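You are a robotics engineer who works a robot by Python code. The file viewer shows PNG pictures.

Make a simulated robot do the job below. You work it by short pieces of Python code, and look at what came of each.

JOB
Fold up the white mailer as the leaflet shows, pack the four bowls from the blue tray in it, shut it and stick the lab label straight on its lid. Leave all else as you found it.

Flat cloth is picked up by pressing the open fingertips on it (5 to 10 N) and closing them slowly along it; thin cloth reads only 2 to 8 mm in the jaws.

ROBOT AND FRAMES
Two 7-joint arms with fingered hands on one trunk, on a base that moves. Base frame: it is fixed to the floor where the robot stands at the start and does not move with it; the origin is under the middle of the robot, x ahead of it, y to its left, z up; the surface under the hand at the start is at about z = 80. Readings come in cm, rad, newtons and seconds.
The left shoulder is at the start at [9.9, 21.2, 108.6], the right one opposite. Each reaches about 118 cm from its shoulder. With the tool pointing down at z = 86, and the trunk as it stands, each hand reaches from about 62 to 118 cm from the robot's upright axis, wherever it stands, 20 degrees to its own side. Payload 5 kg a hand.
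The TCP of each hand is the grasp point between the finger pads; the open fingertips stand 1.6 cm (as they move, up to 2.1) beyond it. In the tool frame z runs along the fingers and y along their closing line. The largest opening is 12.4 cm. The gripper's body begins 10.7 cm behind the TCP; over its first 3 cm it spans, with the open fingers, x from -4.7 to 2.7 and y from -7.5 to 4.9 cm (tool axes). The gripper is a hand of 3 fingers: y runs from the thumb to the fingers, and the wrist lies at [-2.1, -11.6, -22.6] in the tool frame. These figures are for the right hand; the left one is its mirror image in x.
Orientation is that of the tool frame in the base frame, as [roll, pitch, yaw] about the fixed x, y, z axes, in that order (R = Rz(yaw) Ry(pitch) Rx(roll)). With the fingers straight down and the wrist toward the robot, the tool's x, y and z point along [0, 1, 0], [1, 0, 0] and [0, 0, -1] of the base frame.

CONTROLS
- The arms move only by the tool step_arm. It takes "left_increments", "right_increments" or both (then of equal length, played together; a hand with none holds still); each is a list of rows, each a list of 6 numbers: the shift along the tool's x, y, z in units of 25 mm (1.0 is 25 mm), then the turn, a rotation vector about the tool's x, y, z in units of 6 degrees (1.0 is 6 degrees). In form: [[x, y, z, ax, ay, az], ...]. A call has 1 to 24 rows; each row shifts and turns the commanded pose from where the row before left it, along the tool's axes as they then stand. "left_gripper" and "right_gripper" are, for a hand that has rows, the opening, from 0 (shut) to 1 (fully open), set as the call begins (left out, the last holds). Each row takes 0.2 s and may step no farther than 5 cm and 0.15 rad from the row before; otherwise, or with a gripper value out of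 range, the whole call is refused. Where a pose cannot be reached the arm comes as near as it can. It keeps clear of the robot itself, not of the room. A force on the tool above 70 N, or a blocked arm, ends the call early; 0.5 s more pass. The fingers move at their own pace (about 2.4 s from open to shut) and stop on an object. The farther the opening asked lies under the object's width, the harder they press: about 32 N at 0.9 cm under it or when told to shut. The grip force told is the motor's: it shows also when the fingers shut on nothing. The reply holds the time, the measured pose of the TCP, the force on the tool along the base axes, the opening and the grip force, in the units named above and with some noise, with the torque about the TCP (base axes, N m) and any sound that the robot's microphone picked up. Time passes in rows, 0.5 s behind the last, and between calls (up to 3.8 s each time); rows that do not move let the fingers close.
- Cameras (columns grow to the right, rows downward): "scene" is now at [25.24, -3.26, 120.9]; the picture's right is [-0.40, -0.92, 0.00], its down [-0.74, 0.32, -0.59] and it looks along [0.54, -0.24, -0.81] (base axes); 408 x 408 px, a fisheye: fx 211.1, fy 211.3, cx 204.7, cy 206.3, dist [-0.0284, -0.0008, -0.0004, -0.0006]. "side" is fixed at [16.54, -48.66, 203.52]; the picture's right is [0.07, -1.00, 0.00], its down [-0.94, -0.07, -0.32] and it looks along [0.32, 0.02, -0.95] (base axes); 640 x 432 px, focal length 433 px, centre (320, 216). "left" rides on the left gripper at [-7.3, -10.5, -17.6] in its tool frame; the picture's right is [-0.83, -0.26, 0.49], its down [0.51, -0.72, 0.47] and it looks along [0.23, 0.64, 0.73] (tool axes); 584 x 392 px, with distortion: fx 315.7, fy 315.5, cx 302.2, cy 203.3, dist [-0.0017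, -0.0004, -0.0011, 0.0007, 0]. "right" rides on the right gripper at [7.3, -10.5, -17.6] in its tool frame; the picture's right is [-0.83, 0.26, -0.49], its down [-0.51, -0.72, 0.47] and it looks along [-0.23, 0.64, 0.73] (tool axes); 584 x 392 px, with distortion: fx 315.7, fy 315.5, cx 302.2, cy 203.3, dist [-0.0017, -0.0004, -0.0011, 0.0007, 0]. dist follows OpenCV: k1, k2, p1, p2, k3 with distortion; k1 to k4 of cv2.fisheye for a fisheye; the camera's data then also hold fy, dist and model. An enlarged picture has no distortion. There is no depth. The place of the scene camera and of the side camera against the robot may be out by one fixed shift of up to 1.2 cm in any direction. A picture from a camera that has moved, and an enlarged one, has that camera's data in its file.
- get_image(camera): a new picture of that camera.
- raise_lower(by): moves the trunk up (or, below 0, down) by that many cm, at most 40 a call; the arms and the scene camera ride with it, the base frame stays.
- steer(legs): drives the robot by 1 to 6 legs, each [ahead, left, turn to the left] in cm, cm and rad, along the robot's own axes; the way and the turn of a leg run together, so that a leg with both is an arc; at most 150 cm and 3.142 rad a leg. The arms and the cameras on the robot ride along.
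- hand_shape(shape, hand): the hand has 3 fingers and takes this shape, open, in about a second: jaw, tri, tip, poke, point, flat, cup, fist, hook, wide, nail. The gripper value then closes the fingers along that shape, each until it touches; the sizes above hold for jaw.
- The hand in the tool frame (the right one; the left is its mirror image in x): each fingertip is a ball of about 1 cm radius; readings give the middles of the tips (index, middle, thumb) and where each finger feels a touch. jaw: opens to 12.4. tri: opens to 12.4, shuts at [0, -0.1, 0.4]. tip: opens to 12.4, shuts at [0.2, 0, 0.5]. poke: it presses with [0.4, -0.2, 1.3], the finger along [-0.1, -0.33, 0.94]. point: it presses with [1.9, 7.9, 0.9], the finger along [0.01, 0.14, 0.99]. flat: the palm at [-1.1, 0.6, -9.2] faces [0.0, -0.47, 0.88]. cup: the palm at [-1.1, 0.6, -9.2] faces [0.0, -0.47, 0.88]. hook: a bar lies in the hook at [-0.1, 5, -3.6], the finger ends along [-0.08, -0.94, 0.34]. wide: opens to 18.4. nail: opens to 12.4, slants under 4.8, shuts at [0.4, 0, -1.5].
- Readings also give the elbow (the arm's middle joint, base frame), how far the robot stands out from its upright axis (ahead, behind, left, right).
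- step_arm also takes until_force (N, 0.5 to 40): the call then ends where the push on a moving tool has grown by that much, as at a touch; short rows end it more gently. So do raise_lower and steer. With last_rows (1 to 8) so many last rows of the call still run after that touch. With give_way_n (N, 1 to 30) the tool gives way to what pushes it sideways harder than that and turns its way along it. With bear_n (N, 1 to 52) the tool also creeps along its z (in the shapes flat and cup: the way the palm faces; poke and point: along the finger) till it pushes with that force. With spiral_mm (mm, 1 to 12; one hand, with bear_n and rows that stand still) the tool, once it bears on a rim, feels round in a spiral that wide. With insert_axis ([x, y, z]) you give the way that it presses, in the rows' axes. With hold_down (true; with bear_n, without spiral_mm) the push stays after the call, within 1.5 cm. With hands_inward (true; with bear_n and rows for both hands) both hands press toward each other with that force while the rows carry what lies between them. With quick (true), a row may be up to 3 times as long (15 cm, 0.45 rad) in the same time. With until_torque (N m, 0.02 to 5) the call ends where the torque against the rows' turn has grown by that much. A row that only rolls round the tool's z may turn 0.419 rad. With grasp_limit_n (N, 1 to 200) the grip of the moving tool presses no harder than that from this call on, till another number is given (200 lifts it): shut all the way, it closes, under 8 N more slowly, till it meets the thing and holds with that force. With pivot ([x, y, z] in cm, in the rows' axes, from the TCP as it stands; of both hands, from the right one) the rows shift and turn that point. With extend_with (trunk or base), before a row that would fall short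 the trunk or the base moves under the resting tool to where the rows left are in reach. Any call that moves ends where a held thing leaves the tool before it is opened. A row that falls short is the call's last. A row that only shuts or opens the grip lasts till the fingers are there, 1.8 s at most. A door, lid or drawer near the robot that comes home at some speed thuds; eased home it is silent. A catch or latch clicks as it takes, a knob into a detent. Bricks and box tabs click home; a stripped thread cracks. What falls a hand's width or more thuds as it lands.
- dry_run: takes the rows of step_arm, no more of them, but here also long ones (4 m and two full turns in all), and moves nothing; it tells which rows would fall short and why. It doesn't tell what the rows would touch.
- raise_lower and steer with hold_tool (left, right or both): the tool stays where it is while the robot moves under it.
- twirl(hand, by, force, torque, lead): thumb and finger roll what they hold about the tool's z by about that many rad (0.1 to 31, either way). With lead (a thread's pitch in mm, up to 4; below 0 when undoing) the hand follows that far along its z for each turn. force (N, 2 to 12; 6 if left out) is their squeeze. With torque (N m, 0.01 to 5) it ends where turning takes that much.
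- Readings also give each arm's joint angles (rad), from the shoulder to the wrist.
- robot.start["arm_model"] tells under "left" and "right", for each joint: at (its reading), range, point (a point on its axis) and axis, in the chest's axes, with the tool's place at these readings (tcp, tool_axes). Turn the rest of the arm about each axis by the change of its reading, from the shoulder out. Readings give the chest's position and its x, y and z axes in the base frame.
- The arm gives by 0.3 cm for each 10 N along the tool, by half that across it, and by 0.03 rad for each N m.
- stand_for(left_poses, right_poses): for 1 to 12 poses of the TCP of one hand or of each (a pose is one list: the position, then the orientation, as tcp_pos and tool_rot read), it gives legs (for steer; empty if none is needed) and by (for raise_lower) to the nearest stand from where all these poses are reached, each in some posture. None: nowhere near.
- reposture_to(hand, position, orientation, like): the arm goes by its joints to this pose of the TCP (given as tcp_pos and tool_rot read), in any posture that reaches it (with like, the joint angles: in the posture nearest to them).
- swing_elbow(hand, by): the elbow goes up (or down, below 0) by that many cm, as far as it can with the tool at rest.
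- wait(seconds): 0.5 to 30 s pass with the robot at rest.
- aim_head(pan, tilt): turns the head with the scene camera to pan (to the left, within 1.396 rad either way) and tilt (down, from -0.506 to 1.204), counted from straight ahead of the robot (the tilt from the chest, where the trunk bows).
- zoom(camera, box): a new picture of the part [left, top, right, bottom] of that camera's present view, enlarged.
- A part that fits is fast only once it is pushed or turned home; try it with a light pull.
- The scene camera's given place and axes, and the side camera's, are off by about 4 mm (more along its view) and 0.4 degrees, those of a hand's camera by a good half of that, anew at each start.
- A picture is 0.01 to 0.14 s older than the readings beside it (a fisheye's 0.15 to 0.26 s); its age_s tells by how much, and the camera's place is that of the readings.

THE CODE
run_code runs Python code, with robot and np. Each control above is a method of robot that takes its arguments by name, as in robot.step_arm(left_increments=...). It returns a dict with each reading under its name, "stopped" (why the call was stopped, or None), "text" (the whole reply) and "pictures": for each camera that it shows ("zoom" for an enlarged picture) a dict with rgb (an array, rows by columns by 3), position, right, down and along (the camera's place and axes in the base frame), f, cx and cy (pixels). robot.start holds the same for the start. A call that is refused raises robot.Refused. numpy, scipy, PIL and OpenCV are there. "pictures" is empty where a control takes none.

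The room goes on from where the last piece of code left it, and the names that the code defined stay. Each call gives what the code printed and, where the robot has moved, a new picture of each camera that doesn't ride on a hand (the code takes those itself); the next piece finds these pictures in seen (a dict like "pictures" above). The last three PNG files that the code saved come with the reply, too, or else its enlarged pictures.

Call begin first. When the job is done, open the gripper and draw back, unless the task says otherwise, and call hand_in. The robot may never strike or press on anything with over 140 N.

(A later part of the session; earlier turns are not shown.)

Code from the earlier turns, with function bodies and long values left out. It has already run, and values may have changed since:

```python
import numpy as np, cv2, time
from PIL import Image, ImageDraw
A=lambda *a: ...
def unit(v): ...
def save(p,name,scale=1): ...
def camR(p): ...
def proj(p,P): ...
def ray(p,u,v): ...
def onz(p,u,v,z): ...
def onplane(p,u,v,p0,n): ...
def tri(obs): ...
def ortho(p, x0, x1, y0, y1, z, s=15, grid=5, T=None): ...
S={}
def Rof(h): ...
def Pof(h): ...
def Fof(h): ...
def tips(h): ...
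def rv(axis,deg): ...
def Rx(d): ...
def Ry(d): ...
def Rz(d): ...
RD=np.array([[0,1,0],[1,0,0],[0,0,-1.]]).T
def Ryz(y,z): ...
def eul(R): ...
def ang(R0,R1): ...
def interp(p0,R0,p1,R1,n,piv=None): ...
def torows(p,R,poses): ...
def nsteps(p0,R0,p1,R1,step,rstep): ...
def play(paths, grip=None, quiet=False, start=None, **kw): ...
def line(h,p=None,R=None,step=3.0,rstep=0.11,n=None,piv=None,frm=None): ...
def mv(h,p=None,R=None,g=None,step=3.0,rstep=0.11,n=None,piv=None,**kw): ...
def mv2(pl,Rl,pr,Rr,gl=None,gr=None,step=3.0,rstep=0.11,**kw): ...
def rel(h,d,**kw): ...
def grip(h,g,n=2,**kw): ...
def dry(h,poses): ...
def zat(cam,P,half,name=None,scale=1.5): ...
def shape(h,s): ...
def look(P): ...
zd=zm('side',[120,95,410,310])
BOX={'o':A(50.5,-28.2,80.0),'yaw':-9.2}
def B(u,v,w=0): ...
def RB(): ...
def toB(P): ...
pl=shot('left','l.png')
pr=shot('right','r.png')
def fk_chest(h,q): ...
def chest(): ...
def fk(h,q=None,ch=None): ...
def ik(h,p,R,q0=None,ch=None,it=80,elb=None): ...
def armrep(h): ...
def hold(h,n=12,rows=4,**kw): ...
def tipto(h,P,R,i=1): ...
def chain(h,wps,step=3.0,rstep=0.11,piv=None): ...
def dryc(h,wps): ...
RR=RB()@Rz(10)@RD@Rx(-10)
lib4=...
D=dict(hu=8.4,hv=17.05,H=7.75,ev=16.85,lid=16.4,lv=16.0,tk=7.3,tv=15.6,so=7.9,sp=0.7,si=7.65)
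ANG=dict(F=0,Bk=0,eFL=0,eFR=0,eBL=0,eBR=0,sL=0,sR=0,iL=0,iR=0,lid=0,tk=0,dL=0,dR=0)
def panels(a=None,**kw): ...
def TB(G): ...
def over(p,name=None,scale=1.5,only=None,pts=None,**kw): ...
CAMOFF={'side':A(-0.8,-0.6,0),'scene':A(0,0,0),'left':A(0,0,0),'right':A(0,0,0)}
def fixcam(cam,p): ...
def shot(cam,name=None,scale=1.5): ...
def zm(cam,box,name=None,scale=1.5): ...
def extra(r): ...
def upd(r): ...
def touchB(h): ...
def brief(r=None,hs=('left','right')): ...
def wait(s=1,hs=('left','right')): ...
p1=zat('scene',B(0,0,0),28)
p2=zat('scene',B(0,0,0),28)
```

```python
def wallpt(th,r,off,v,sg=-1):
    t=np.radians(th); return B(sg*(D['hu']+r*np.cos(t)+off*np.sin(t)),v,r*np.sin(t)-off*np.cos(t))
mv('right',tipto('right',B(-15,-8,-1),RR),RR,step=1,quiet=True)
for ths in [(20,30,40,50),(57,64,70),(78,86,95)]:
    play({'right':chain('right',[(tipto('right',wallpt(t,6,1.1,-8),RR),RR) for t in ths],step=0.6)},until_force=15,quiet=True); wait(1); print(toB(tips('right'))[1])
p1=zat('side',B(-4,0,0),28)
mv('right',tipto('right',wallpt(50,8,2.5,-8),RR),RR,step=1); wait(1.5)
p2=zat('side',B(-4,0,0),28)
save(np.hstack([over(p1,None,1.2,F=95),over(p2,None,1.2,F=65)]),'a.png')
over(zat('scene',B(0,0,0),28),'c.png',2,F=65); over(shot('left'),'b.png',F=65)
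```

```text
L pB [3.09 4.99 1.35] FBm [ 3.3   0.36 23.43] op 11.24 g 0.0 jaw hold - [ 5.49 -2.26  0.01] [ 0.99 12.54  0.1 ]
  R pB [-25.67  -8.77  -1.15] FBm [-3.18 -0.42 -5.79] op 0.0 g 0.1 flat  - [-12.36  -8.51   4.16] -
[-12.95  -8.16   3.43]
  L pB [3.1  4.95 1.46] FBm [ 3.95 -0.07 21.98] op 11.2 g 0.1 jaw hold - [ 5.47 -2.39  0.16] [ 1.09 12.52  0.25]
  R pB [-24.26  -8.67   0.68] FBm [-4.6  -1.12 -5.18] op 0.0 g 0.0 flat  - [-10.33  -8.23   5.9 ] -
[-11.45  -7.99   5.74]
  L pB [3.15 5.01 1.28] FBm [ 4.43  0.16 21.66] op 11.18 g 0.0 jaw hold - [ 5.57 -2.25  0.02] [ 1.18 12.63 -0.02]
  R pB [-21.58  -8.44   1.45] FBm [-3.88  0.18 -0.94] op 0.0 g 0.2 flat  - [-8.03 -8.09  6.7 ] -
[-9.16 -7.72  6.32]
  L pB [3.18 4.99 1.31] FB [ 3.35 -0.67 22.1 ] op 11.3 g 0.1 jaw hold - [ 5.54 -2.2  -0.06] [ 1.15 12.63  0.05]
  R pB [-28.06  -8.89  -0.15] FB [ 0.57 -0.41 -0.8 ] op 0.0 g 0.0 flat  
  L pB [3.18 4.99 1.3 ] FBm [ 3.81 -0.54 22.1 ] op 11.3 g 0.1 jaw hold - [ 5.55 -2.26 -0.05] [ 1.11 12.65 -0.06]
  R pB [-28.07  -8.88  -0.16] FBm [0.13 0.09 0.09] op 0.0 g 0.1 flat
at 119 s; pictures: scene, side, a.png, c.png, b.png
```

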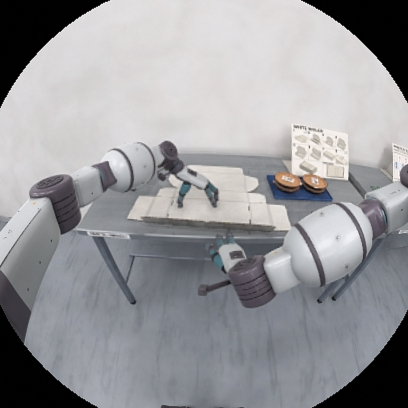

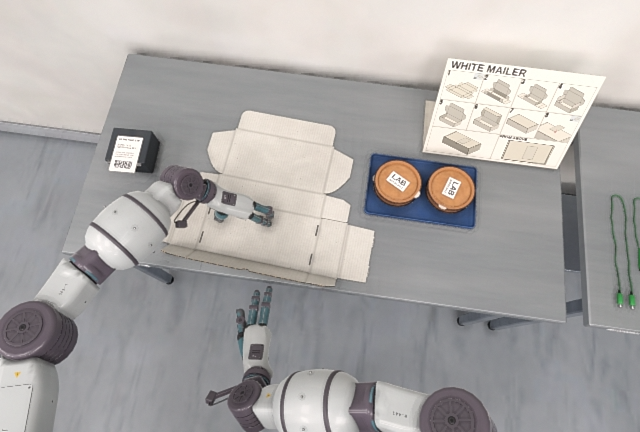

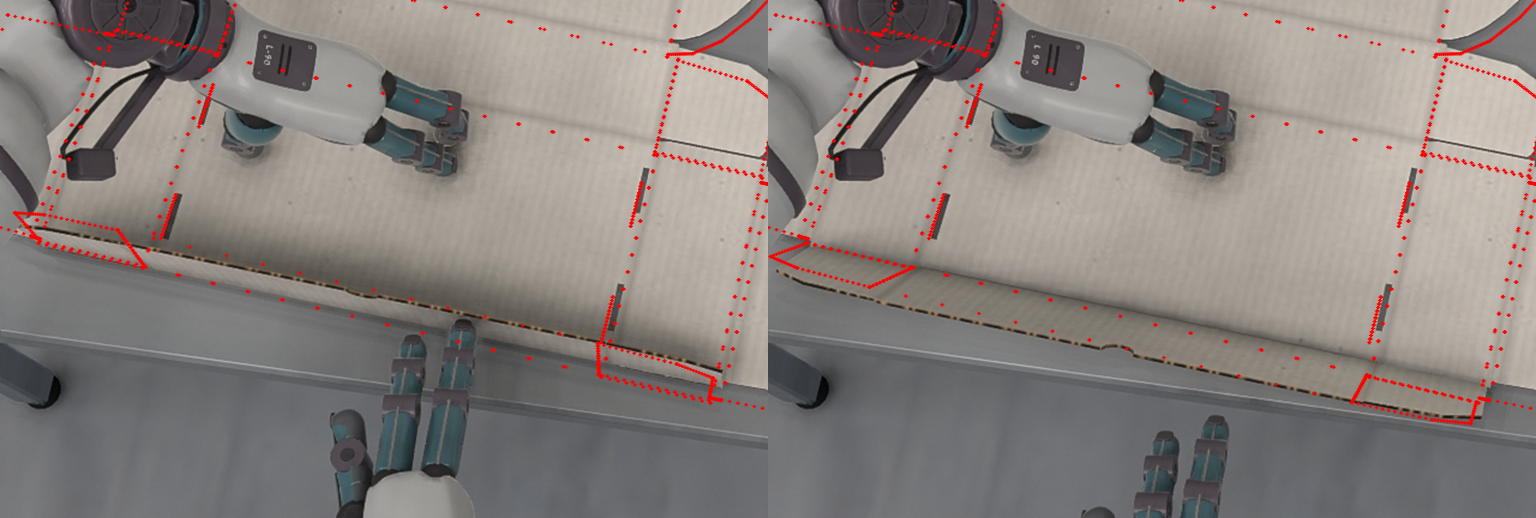

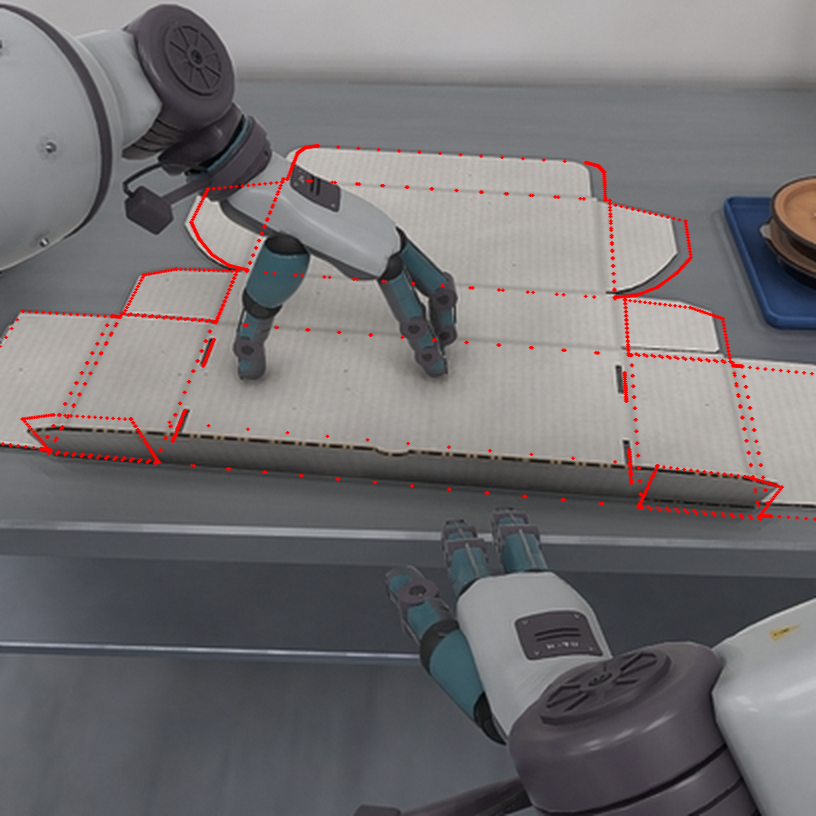

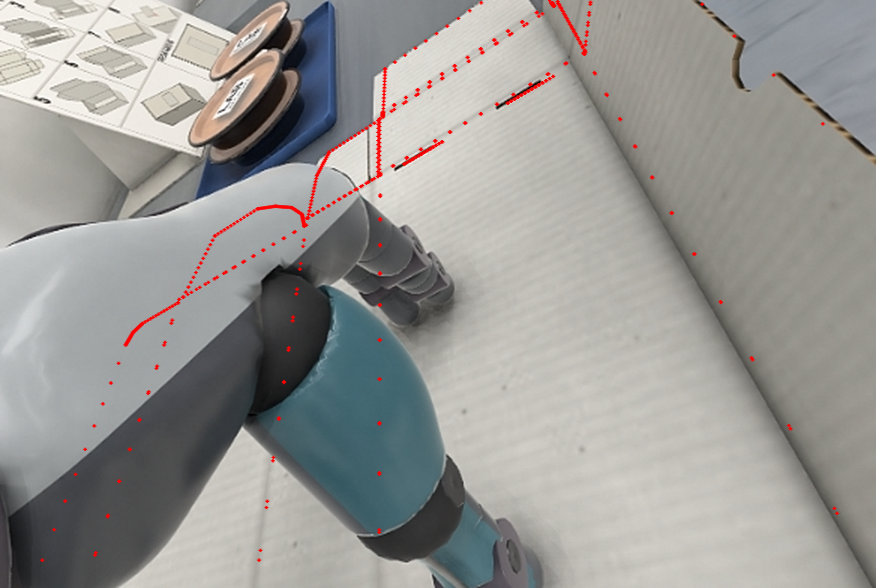

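```python
lib5=r'''
from scipy.optimize import least_squares, minimize_scalar
from scipy import ndimage as ndi
def slots(p,which=((1,1),(-1,1),(1,-1),(-1,-1)),win=2.0,dbg=None):
    out=[]; s=20
    for a,b in which:
        u0,v0=a*4.42,b*16.47
        im=ortho(p,u0-1.7-win,u0+1.7+win,v0-win,v0+win,0.0,s,grid=0,T=TB).astype(float).mean(2)
        med=np.median(im); m=im<med*0.68; lab,n=ndi.label(m); best=None
        for i in range(1,n+1):
            yy,xx=np.nonzero(lab==i); L=(yy.max()-yy.min()+1)/s; W=len(yy)/s/s/L
            if 2.9<L<3.9 and 0.15<W<0.7: best=(u0+1.7+win-(yy.mean()+.5)/s, v0+win-(xx.mean()+.5)/s)
        if best: out.append(((u0,v0),best))
    return out
def rigid2(a,b):
    a=np.array(a);b=np.array(b); ca,cb=a.mean(0),b.mean(0); x=a-ca;y=b-cb
    th=np.arctan2((x[:,0]*y[:,1]-x[:,1]*y[:,0]).sum(),(x*y).sum()); R=np.array([[np.cos(th),-np.sin(th)],[np.sin(th),np.cos(th)]])
    t=cb-R@ca; return t,np.degrees(th),np.abs(a@R.T+t-b).max()
def fitpose(p,apply=True,**kw):
    o=slots(p,**kw)
    if len(o)<2: print('slots found',o); return
    t,th,e=rigid2([x[0] for x in o],[x[1] for x in o]); print('slots',len(o),'shift',t,'turn %.2f err %.2f'%(th,e))
    if apply: BOX['o']=B(t[0],t[1],0); BOX['yaw']+=th; print(BOX)
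def segd(P,q):
    d=P[1:]-P[:-1]; t=np.clip(((q-P[:-1])*d).sum(1)/(d*d).sum(1),0,1); return np.linalg.norm(P[:-1]+d*t[:,None]-q,axis=1).min()
def angfit(p,uv,key,panel,edge,scale=1.5,lo=-10,hi=190):
    # angles of hinge `key` at which the edge (i,j) of `panel` passes through the pixel
    q=np.array(uv)/scale; ts=np.arange(lo,hi,0.5); ds=[]
    for t in ts:
        pl=panels(**{key:t})[0][panel]; a,b=pl[edge[0]],pl[edge[1]]
        ds.append(segd(proj(p,TB(np.linspace(a,b+1e-4,6))),q))
    ds=np.array(ds); return [(float(ts[i]),round(float(ds[i]),1)) for i in range(1,len(ts)-1) if ds[i]<=ds[i-1] and ds[i]<ds[i+1] and ds[i]<12]
def fitpts(obs,keys,apply=True):
    # obs: (pic,scale,panel,vertex or (v0,v1) edge,u,v); keys: hinge names and/or 'x','y','yaw'
    o0=BOX['o'].copy(); y0=BOX['yaw']; a0=dict(ANG)
    def setp(x):
        BOX['o']=o0.copy(); BOX['yaw']=y0
        for k,v in zip(keys,x):
            if k=='x': BOX['o'][0]+=v
            elif k=='y': BOX['o'][1]+=v
            elif k=='yaw': BOX['yaw']+=v
            else: ANG[k]=a0[k]+v
    def f(x):
        setp(x); P=panels()[0]; r=[]
        for p,sc,pn,vi,u,v in obs:
            q=A(u,v)/sc
            if isinstance(vi,tuple):
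                a,b=TB(P[pn][vi[0]]),TB(P[pn][vi[1]]); d=ray(p,*q); n=unit(np.cross(d,b-a)); r.append(np.dot(a-p['position'],n))
            else:
                X=TB(P[pn][vi]); r+=list((proj(p,X)-q)/p['f']*np.linalg.norm(X-p['position']))
        return np.r_[r,np.asarray(x)*1e-3]
    s=least_squares(f,np.zeros(len(keys))); r=f(s.x)
    print('res',r[:-len(keys)]); print(BOX,{k:round(float(ANG[k]),1) for k in keys if k in ANG})
    if not apply: setp(np.zeros(len(keys)))
'''
open('lib5.py','w').write(lib5); exec(lib5)
fitpose(p2)
print(angfit(p2,(1000-768,325),'F','F',(2,3),1.2), angfit(p1,(300,279),'F','F',(2,3),1.2))
fitpose(zat('scene',B(0,0,0),22),apply=False)
mv('right',tipto('right',wallpt(58,6,1.1,-6),RR),RR,step=1,quiet=True)
for ths in [(70,80,90),(100,110),(116,122)]:
    play({'right':chain('right',[(tipto('right',wallpt(t,6,1.1,-6),RR),RR) for t in ths],step=0.6)},until_force=15,quiet=True); wait(1); print(toB(tips('right'))[1])
p1=zat('side',B(-4,0,0),24)
mv('right',tipto('right',wallpt(75,7,2.5,-6),RR),RR,step=1); wait(2)
p2=zat('side',B(-4,0,0),24); fitpose(p2)
over(p1,'a.png',F=122); over(p2,'b.png',F=90)
p3=shot('left'); over(p3,'c.png',F=90)
```

```text
slots 3 shift [ 0.55 -0.28] turn 1.66 err 0.05
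{'o': array([ 50.37, -28.66,  80.2 ]), 'yaw': np.float64(-7.538860039128454)}
[(59.0, 0.2)] [(88.5, 0.2)]
slots 2 shift [-0.06  0.4 ] turn -0.35 err 0.16
  L pB [2.74 5.2  1.3 ] FBm [ 3.42 -0.63 21.48] op 11.26 g 0.1 jaw hold - [ 4.93 -2.18 -0.09] [ 0.91 12.92  0.03]
  R pB [-21.86  -6.29   1.53] FBm [-4.29  0.05 -1.12] op 0.0 g 0.0 flat  - [-8.07 -6.56  6.4 ] -
[-9.23 -6.08  6.51]
  L pB [2.73 5.2  1.29] FBm [ 3.66 -0.19 21.27] op 11.26 g 0.0 jaw hold - [ 4.9  -2.05 -0.1 ] [ 0.9  12.93 -0.05]
  R pB [-20.05  -6.44   1.12] FBm [-4.26 -1.09  1.79] op 0.0 g 0.0 flat  - [-6.37 -6.57  5.99] -
[-7.56 -6.07  5.99]
  L pB [2.73 5.2  1.29] FBm [ 3.85 -0.55 21.47] op 11.26 g 0.0 jaw hold - [ 4.84 -2.04  0.  ] [ 0.99 12.85 -0.08]
  R pB [-18.71  -6.38   1.04] FBm [-5.02 -1.34  0.99] op 0.0 g 0.1 flat  - [-4.96 -6.46  5.65] -
[-6.15 -6.13  5.66]
  L pB [2.74 5.19 1.29] FB [ 3.2   0.22 21.4 ] op 11.26 g 0.0 jaw hold - [ 4.89 -2.07 -0.11] [ 0.95 12.87  0.06]
  R pB [-25.02  -5.93   1.35] FB [-0.54 -0.48  0.1 ] op 0.0 g 0.1 flat  
  L pB [2.72 5.18 1.32] FBm [ 2.97 -0.35 22.02] op 11.39 g 0.1 jaw hold - [ 4.92 -2.14 -0.03] [ 0.89 12.82 -0.01]
  R pB [-24.99  -5.91   1.36] FBm [-0.08 -0.    0.03] op 0.0 g 0.0 flat  
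slots 3 shift [-0.07  0.  ] turn 0.09 err 0.09
{'o': array([ 50.31, -28.65,  80.2 ]), 'yaw': np.float64(-7.447031167118931)}
at 136 s; pictures: scene, side, a.png, b.png, c.png
```

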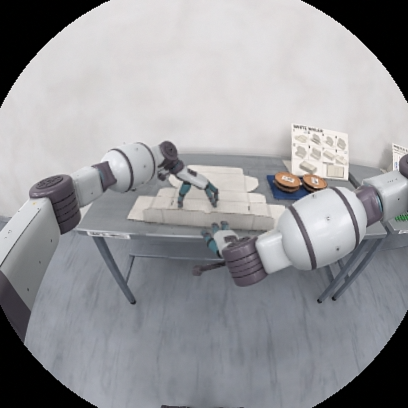

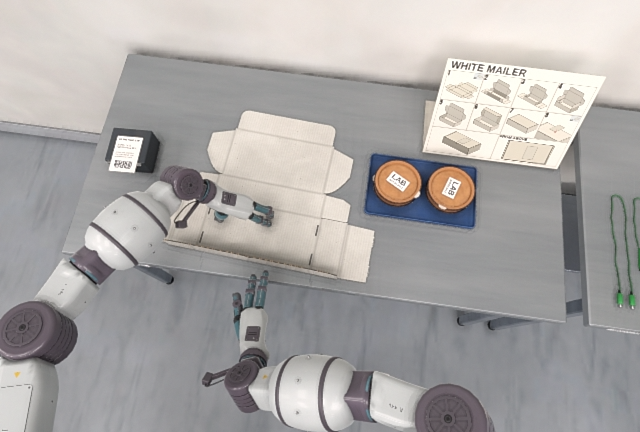

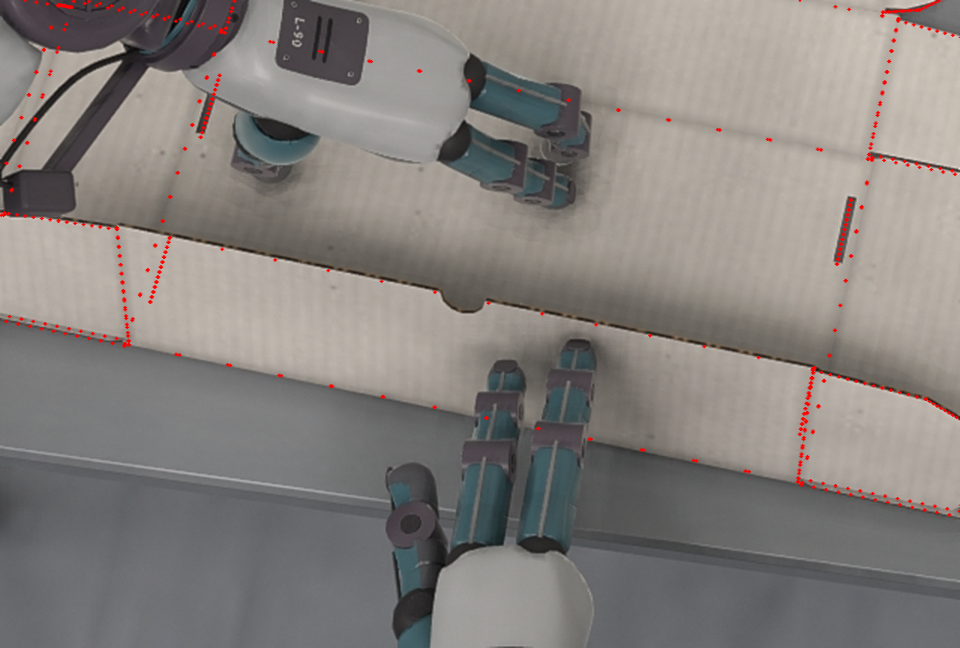

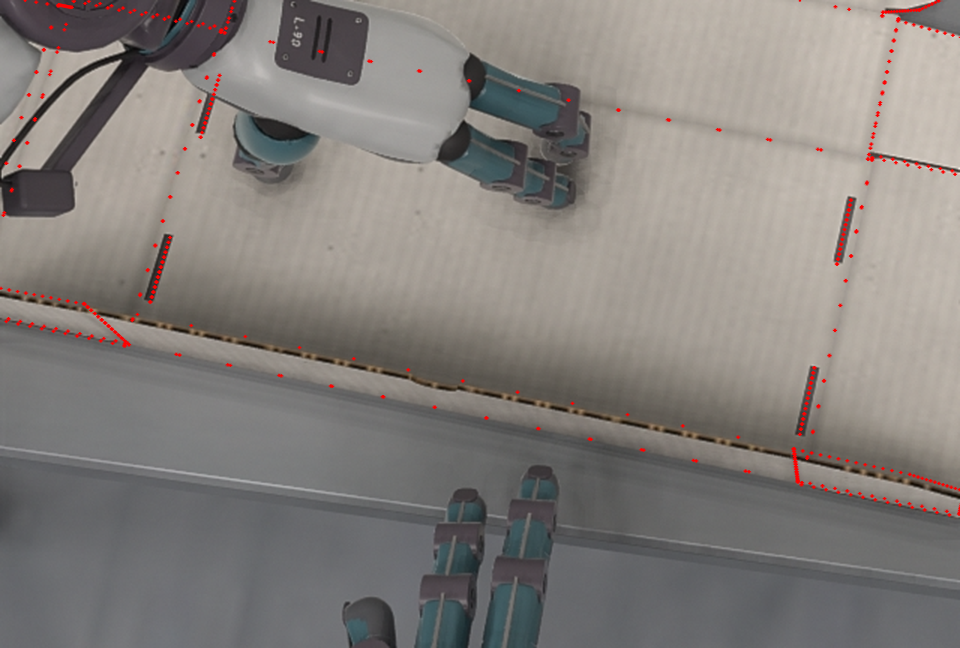

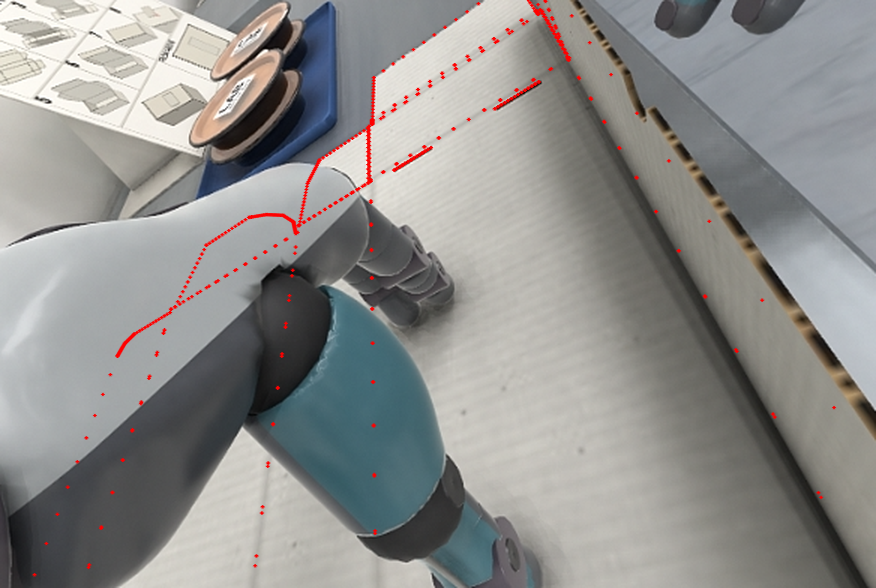

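```python
play({'right':chain('right',[(tipto('right',wallpt(t,6,1.1,-6),RR),RR) for t in (85,100,110,118,126)],step=0.7)},until_force=15,quiet=True); wait(1); print(toB(tips('right'))[1])
mv('right',tipto('right',wallpt(75,7,2.5,-6),RR),RR,step=1,quiet=True)
RR2=Rz(35)@RD@Rx(-10)
w=[(tipto('right',A(24,-42,90),RR2),RR2)]
print(dryc('right',w)); play({'right':chain('right',w)}); armrep('right')
p2=zat('side',B(-4,0,0),24); fitpose(p2); over(p2,'b.png',F=90)
# label and dispenser measure from the start pictures
s0=fixcam('side',robot.start['pictures']['side']); sc0=robot.start['pictures']['scene']
print(tri([(s0,109.5,170.5),(sc0,69.5,195)]),tri([(s0,118,135.8),(sc0,70.5,165.5)]))
```

```text
L pB [2.78 5.19 1.3 ] FBm [ 2.58 -0.56 21.3 ] op 11.3 g 0.1 jaw hold - [ 4.96 -2.06 -0.08] [ 1.08 12.9  -0.04]
  R pB [-18.66  -6.47   0.75] FBm [-4.69  0.28  0.42] op 0.0 g 0.0 flat  - [-4.93 -6.55  5.57] -
[-6.18 -6.16  5.56]
every row is in reach
right fingertips at the last pose, as now bent (base frame): [[21.0, -40.1, 90.3], [23.9, -41.9, 89.9], [14.6, -40.3, 92.2]]
  L pB [2.76 5.2  1.48] FB [ 2.53 -0.07 21.6 ] op 11.3 g 0.0 jaw hold - [ 4.93 -2.13  0.11] [ 1.06 12.89  0.18]
  R pB [-34.73 -23.75   4.97] FB [-0.38 -0.15  0.  ] op 0.0 g 0.1 flat  
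right q [-0.43  1.89  0.41  2.43  0.39 -0.46  1.15] elbow [-19.25 -90.62 127.42] wrist [  1.46 -58.17 105.5 ] fk err [0.05 0.13 0.2 ]
slots found [((4.42, -16.47), (np.float64(4.510089722675368), np.float64(-16.499893964110928)))]
(array([64.26, 15.99, 87.49]), array([0.21, 0.21])) (array([75.46, 15.86, 88.07]), array([0.09, 0.09]))
at 146 s; pictures: scene, side, b.png
```

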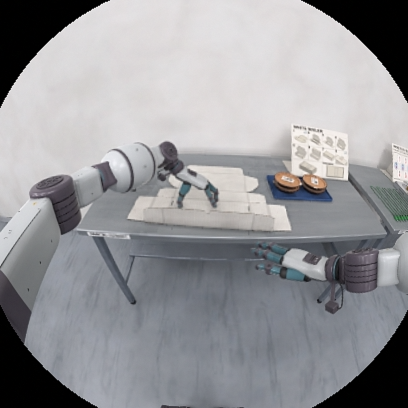

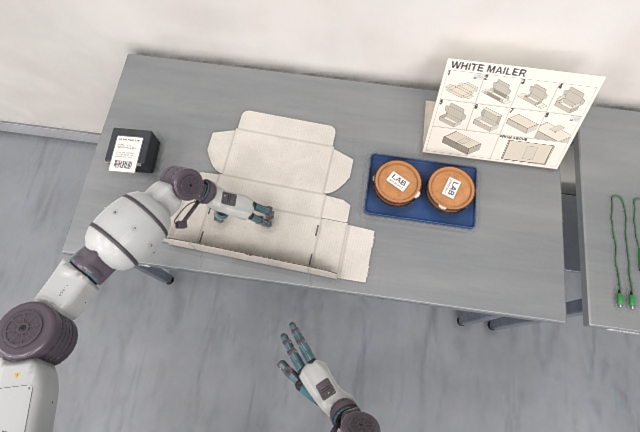

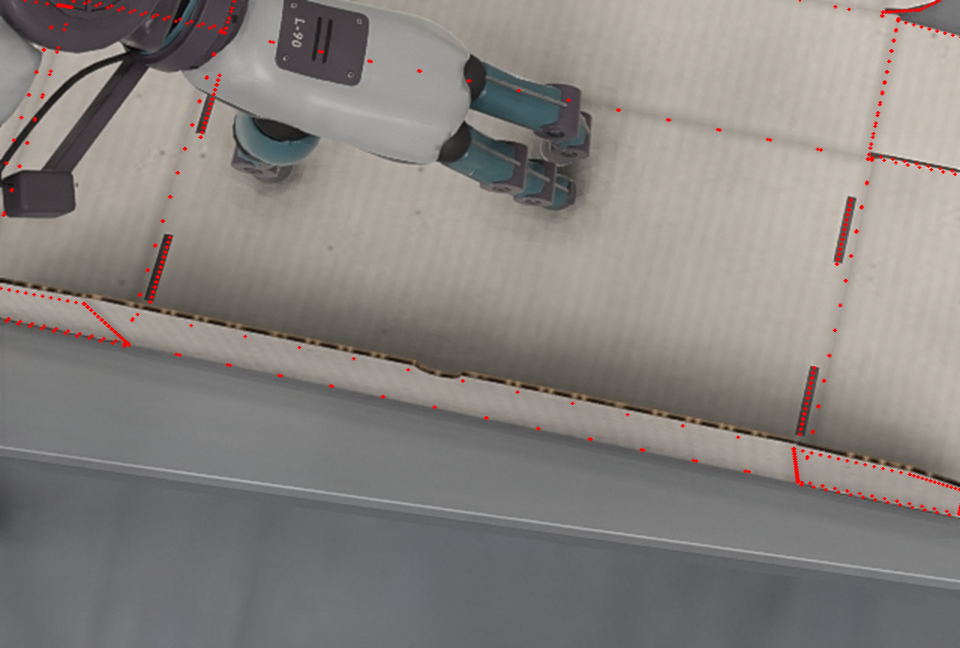

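```python
ANG['F']=92
def drag(h,o_new,yaw_new,f=8,step=0.6):
    dR=Rz(yaw_new-BOX['yaw']); o_new=A(o_new[0],o_new[1],BOX['o'][2])
    p=o_new+dR@(Pof(h)-BOX['o']); R=dR@Rof(h)
    r=play({h:line(h,p,R,step=step,rstep=0.02)},bear_n=f,quiet=True)
    BOX['o']=o_new; BOX['yaw']=yaw_new; brief(); return r
hold('left',8,rows=5)
drag('left',(42.1,-28.0),-3.6)
mv('left',Pof('left')+[0,0,4],step=1.5)
p2=zat('side',B(4,0,0),36); fitpose(p2); over(p2,'b.png')
```

```text
L pB [2.74 5.11 1.51] FBm [ 1.6  -0.88 11.62] op 11.24 g 0.1 jaw hold - [ 4.96 -2.17  0.16] [ 1.05 12.74  0.1 ]
  R pB [-34.56 -23.74   5.03] FBm [-0.17  0.04 -0.01] op 0.0 g 0.0 flat  
  L pB [2.75 5.38 1.45] FB [3.5  0.12 9.  ] op 11.18 g 0.1 jaw  - [ 4.88 -1.9   0.08] [ 0.93 12.8   0.06]
  R pB [-27.83 -21.5    5.  ] FB [ 0.36 -0.98  0.6 ] op 0.0 g 0.0 flat  
  L pB [2.67 5.46 5.04] FB [-0.44  0.67 -0.1 ] op 11.84 g 0.0 jaw  
  R pB [-27.8  -21.49   4.99] FB [-0.24 -0.92  0.6 ] op 0.0 g 0.0 flat  
slots found []
at 154 s; pictures: scene, side, b.png
```

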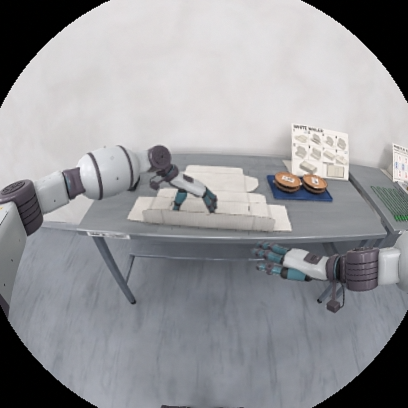

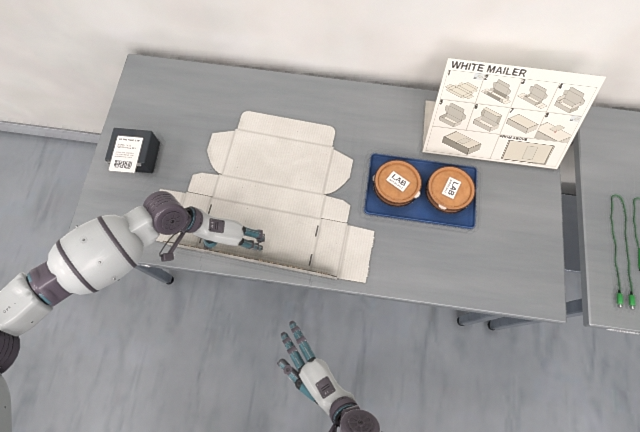

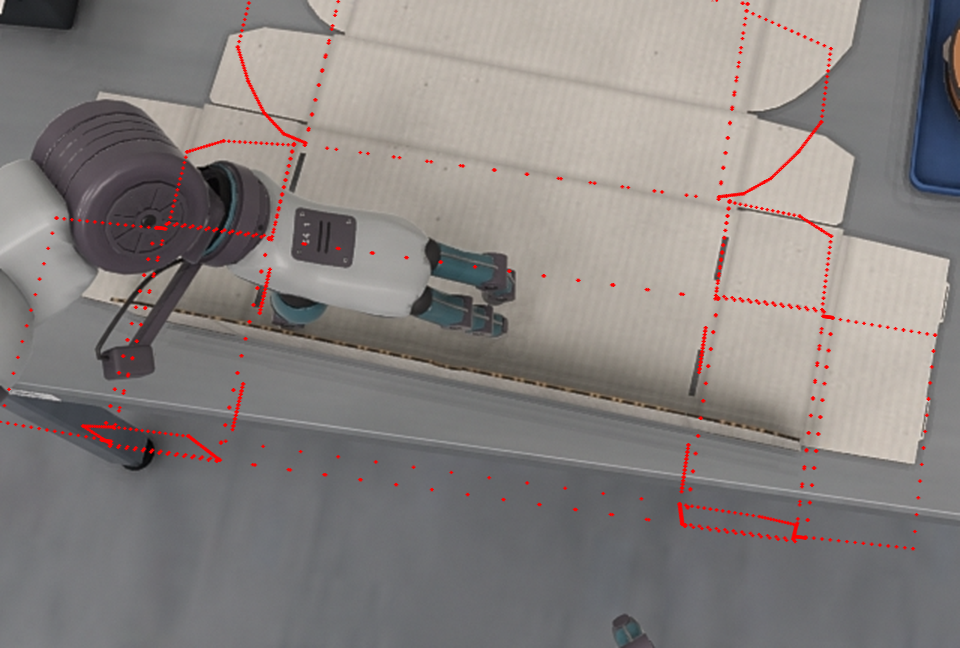

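```python
BOX['o']=A(50.31,-28.65,80.2); BOX['yaw']=-7.45
fitpose(p2)
RL=RB()@Rz(-85)@RD
mv('left',B(4,1,6),RL,quiet=True)
shape('left','wide'); print(S['left_fingertips'],S['left_opening'])
def level(h,R,idx=(1,2)):
    t=np.array(S[h+'_fingertips']); d=t[idx[0]]-t[idx[1]]
    return R@Rx(-np.degrees(np.arctan2(d[2],d[1])))
RL=level('left',RL); print(np.array(S['left_fingertips'])@RL.T)
mv('left',B(4,1,2),RL,quiet=True)
mv('left',B(4,1,-3),RL,step=0.3,until_force=3)
hold('left',8); print(S['left_touch'],S['left_fingertips'])
zat('scene',B(4,0,3),22,'a.png',2); shot('right','b.png')
```

```text
slots 3 shift [-0.01  0.01] turn -0.41 err 0.14
{'o': array([ 50.3 , -28.64,  80.2 ]), 'yaw': np.float64(-7.860158168383025)}
[[-0.91, 10.05, -1.72], [1.64, 9.87, -1.55], [0.0, -10.21, -1.79]] 17.6
[[-1.41 -9.97  1.84]
 [ 1.15 -9.92  1.67]
 [ 0.51 10.22  1.67]]
  > stopped in row 11 (left hand): the force on the tool changed by as much as was asked; the commanded pose now lies on the row's line, as far along as the tool got
  L pB [ 4.03  0.97 -0.76] FB [ 1.23 -0.13  0.6 ] op 18.43 g 0.0 wide  - - [ 3.21 11.2   0.14]
  R pB [-34.25 -24.02   4.87] FB [-0.25  0.37  0.3 ] op 0.0 g 0.1 flat  
  L pB [ 4.18  1.07 -0.83] FBm [-0.05  0.53  6.01] op 18.43 g 0.0 wide hold - [ 6.41 -9.47  0.24] [ 3.1  11.43  0.22]
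  R pB [-34.4  -23.98   4.93] FBm [-0.23  0.03 -0.06] op 0.0 g 0.1 flat  
[None, [1.23, 10.72, -0.94], [-0.08, -10.4, -1.17]] [[-0.86, 10.09, -1.9], [1.54, 10.2, -1.9], [-0.02, -10.39, -2.0]]
at 161 s; pictures: scene, side, a.png, b.png
```

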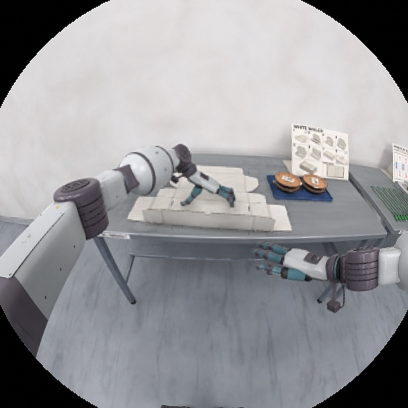

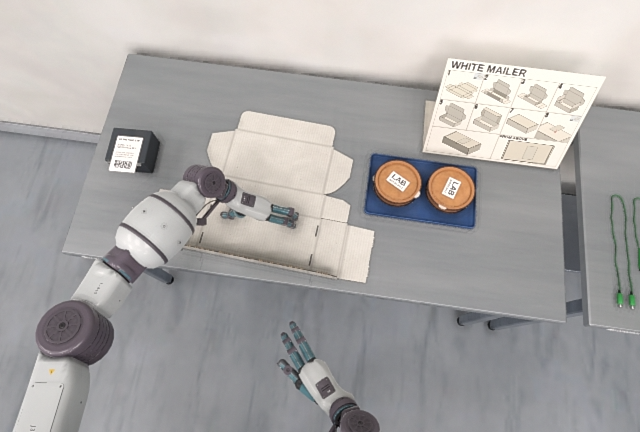

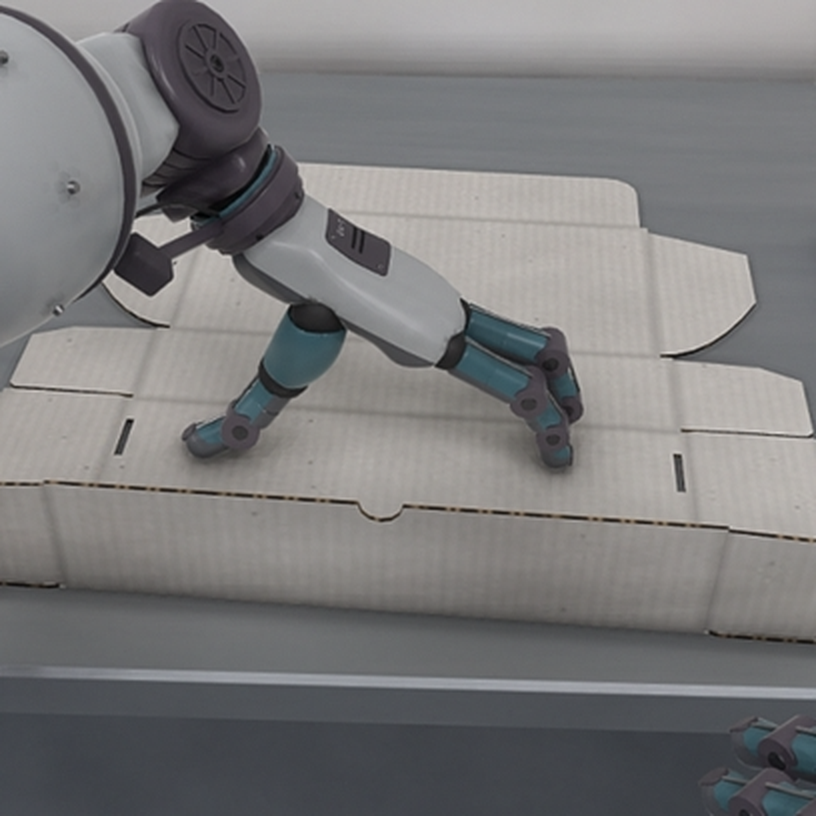

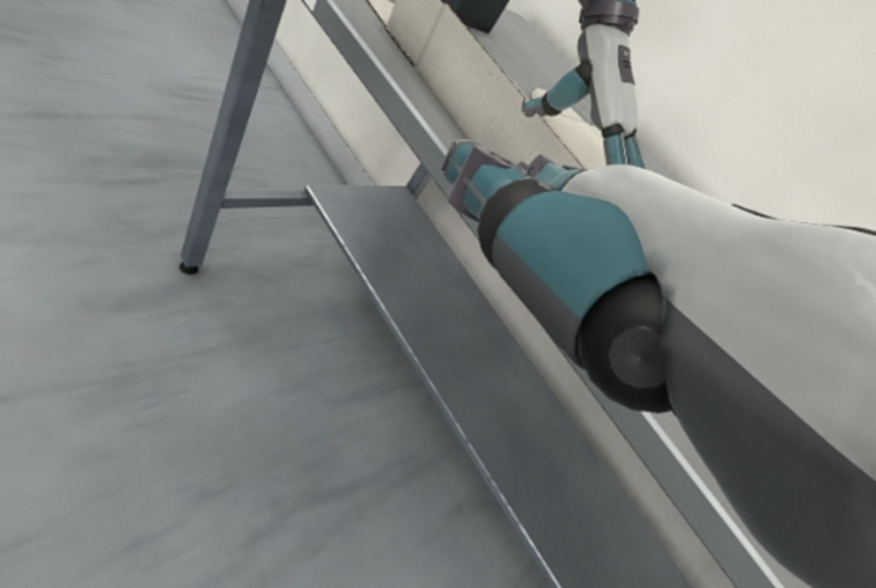

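```python
drag('left',(47.0,-28.3),-6.5,f=6)
p2=zat('side',B(4,0,0),36); fitpose(p2,win=4); over(p2,'b.png'); armrep('left')
```

```text
L pB [ 4.22  1.04 -0.9 ] FB [ 2.55 -0.31  5.3 ] op 18.35 g 0.0 wide  - [ 6.4  -9.35  0.09] [ 3.26 11.29 -0.02]
  R pB [-31.61 -23.14   4.92] FB [-0.5  -0.06  0.1 ] op 0.0 g 0.1 flat  
slots 2 shift [ 3.07 -0.02] turn -0.78 err 0.12
{'o': array([ 50.05, -28.67,  80.2 ]), 'yaw': np.float64(-7.284594658537513)}
left q [ 1.85  0.34 -1.52  0.92  2.01 -1.07 -1.15] elbow [ 16.55   7.29 109.41] wrist [ 53.47 -15.97 101.66] fk err [-0.12 -0.03 -0.06]
at 163 s; pictures: scene, side, b.png
```

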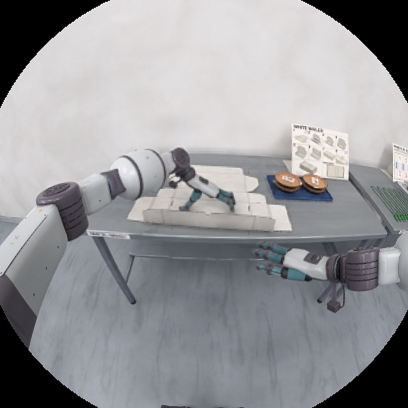

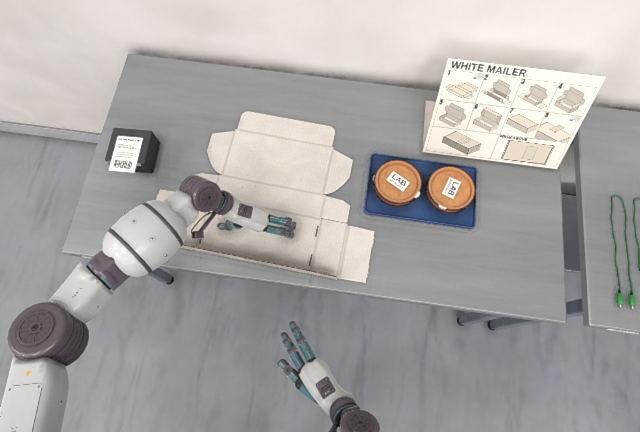

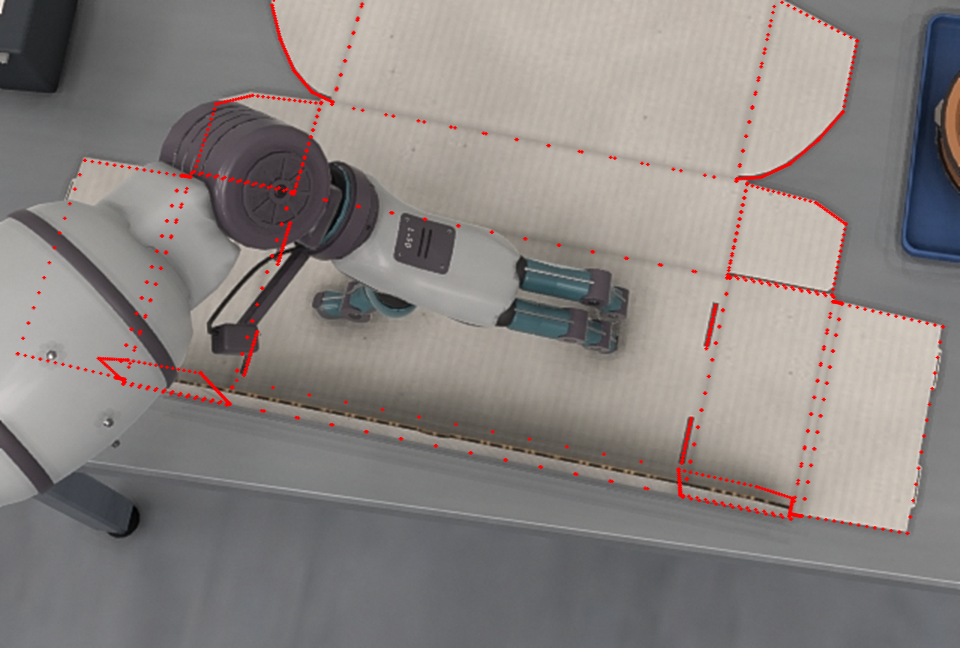

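```python
mv('left',B(2,1,0.2),step=1)
def edgeang(p,key,panel,edge,lo,hi,span=(0.15,0.85),step=0.5,show=True):
    g=cv2.GaussianBlur(np.asarray(p['rgb']).astype(np.float32).mean(2),(0,0),0.8); ts=np.arange(lo,hi,step); sc=[]
    for t in ts:
        pl=panels(**{key:t})[0][panel]; a,b=pl[edge[0]],pl[edge[1]]
        uv=proj(p,TB(a+np.linspace(*span,60)[:,None]*(b-a)))-0.5
        sc.append(ndi.map_coordinates(g,[uv[:,1],uv[:,0]],order=1,mode='nearest').mean())
    sc=np.array(sc); d=sc-ndi.median_filter(sc,21); i=d.argmin()
    if show: print(key,'angle',ts[i],'depth %.0f'%d[i])
    return ts[i]
for k in range(3):
    p2=zat('side',B(-4,-4,0),20); print(S['t']); edgeang(p2,'F','F',(2,3),60,120,span=(0.4,0.95))
    if k<2: upd(robot.wait(seconds=20))
over(p2,'b.png',F=85)
```

```text
L pB [1.89 0.96 0.03] FB [ 0.41 -0.05  0.8 ] op 18.38 g 0.1 wide  
  R pB [-34.19 -23.58   4.88] FB [-0.09  0.69  0.5 ] op 0.0 g 0.1 flat  
163.5
F angle 85.0 depth -25
183.5
F angle 85.0 depth -25
203.5
F angle 85.0 depth -25
at 203 s; pictures: scene, side, b.png
```

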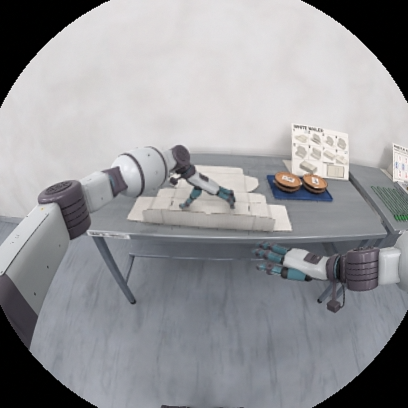

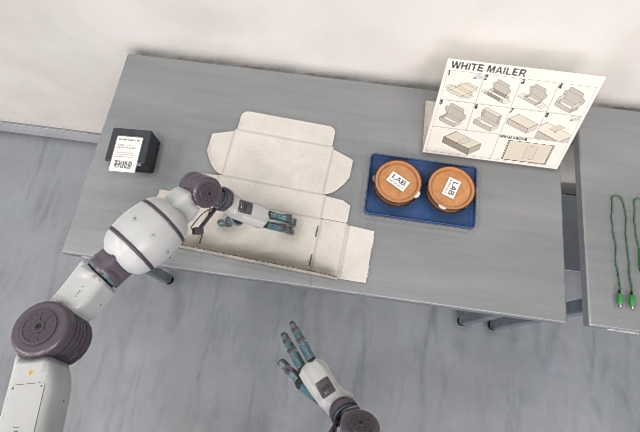

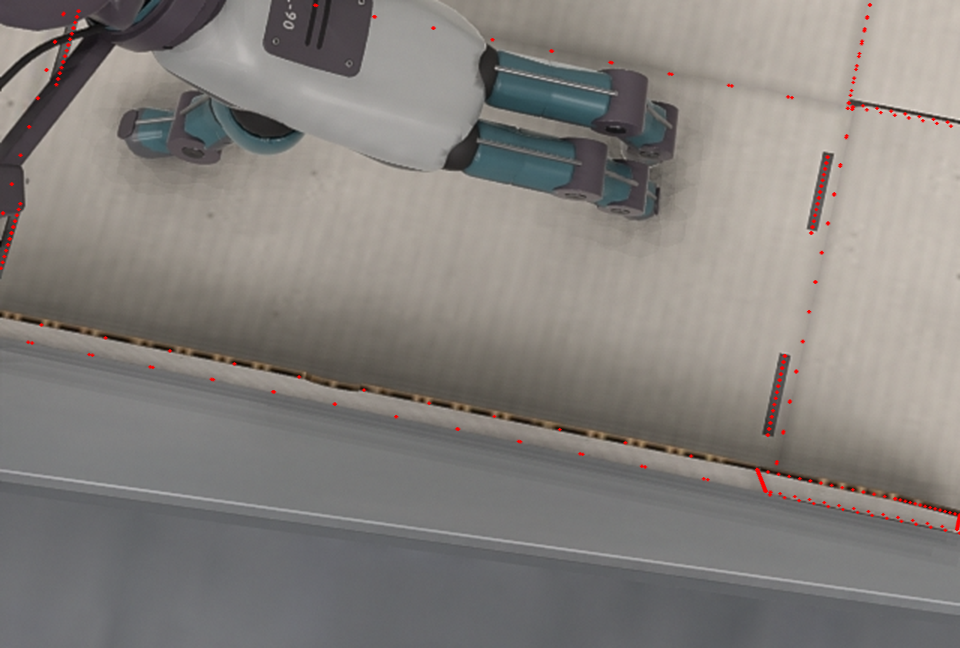

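```python
ANG['F']=85
RLb=Ry(12)@level('left',Rz(-87.5)@RD)
def tipsB(h,R): return np.array(S[h+'_fingertips'])@R.T
t=tipsB('left',RLb); print(t)
off=(t[0]+t[2])/2
mv('left',B(-3,0,1.9)-RB()@off,RB()@RLb,step=1,quiet=True)
mv('left',B(-7.0,0,1.9)-RB()@off,RB()@RLb,step=0.6,until_force=4); print(toB(tips('left')))
BOX['o']=A(42.1,-28,80.2); BOX['yaw']=-3.6
mv('left',B(-7.4,0,1.9)-RB()@off,RB()@RLb,step=0.5,rstep=0.02,until_force=5); print(toB(tips('left')))
mv('left',B(-3,0,3)-RB()@off,RB()@RLb,step=1,quiet=True)
p2=zat('side',B(4,0,0),36); fitpose(p2,win=3); over(p2,'b.png'); edgeang(p2,'F','F',(2,3),60,120,span=(0.4,0.95))
```

```text
[[  0.01 -10.1    2.05]
 [  2.39 -10.02   1.48]
 [ -0.07  10.35   2.01]]
  L pB [-6.88 -0.04 -0.2 ] FB [-0.3  -0.04 -0.5 ] op 18.42 g 0.1 wide  
  R pB [-34.18 -23.56   4.89] FB [-0.39 -0.86 -0.5 ] op 0.0 g 0.1 flat  
[[ -6.92 -10.13   1.91]
 [ -4.65 -10.09   1.37]
 [ -6.9   10.32   1.74]]
  L pB [-7.59 -0.31 -0.24] FB [0.65 0.74 0.5 ] op 18.3 g 0.0 wide  
  R pB [-27.65 -21.5    4.87] FB [-0.11  0.09  0.9 ] op 0.0 g 0.0 flat  
[[ -7.56 -10.43   1.7 ]
 [ -5.28 -10.35   1.21]
 [ -7.56   9.93   1.59]]
slots 2 shift [-0.13 -0.04] turn 0.52 err 0.09
{'o': array([ 41.97, -28.04,  80.2 ]), 'yaw': np.float64(-3.0788881052788586)}
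F angle 87.5 depth -5
at 212 s; pictures: scene, side, b.png
```

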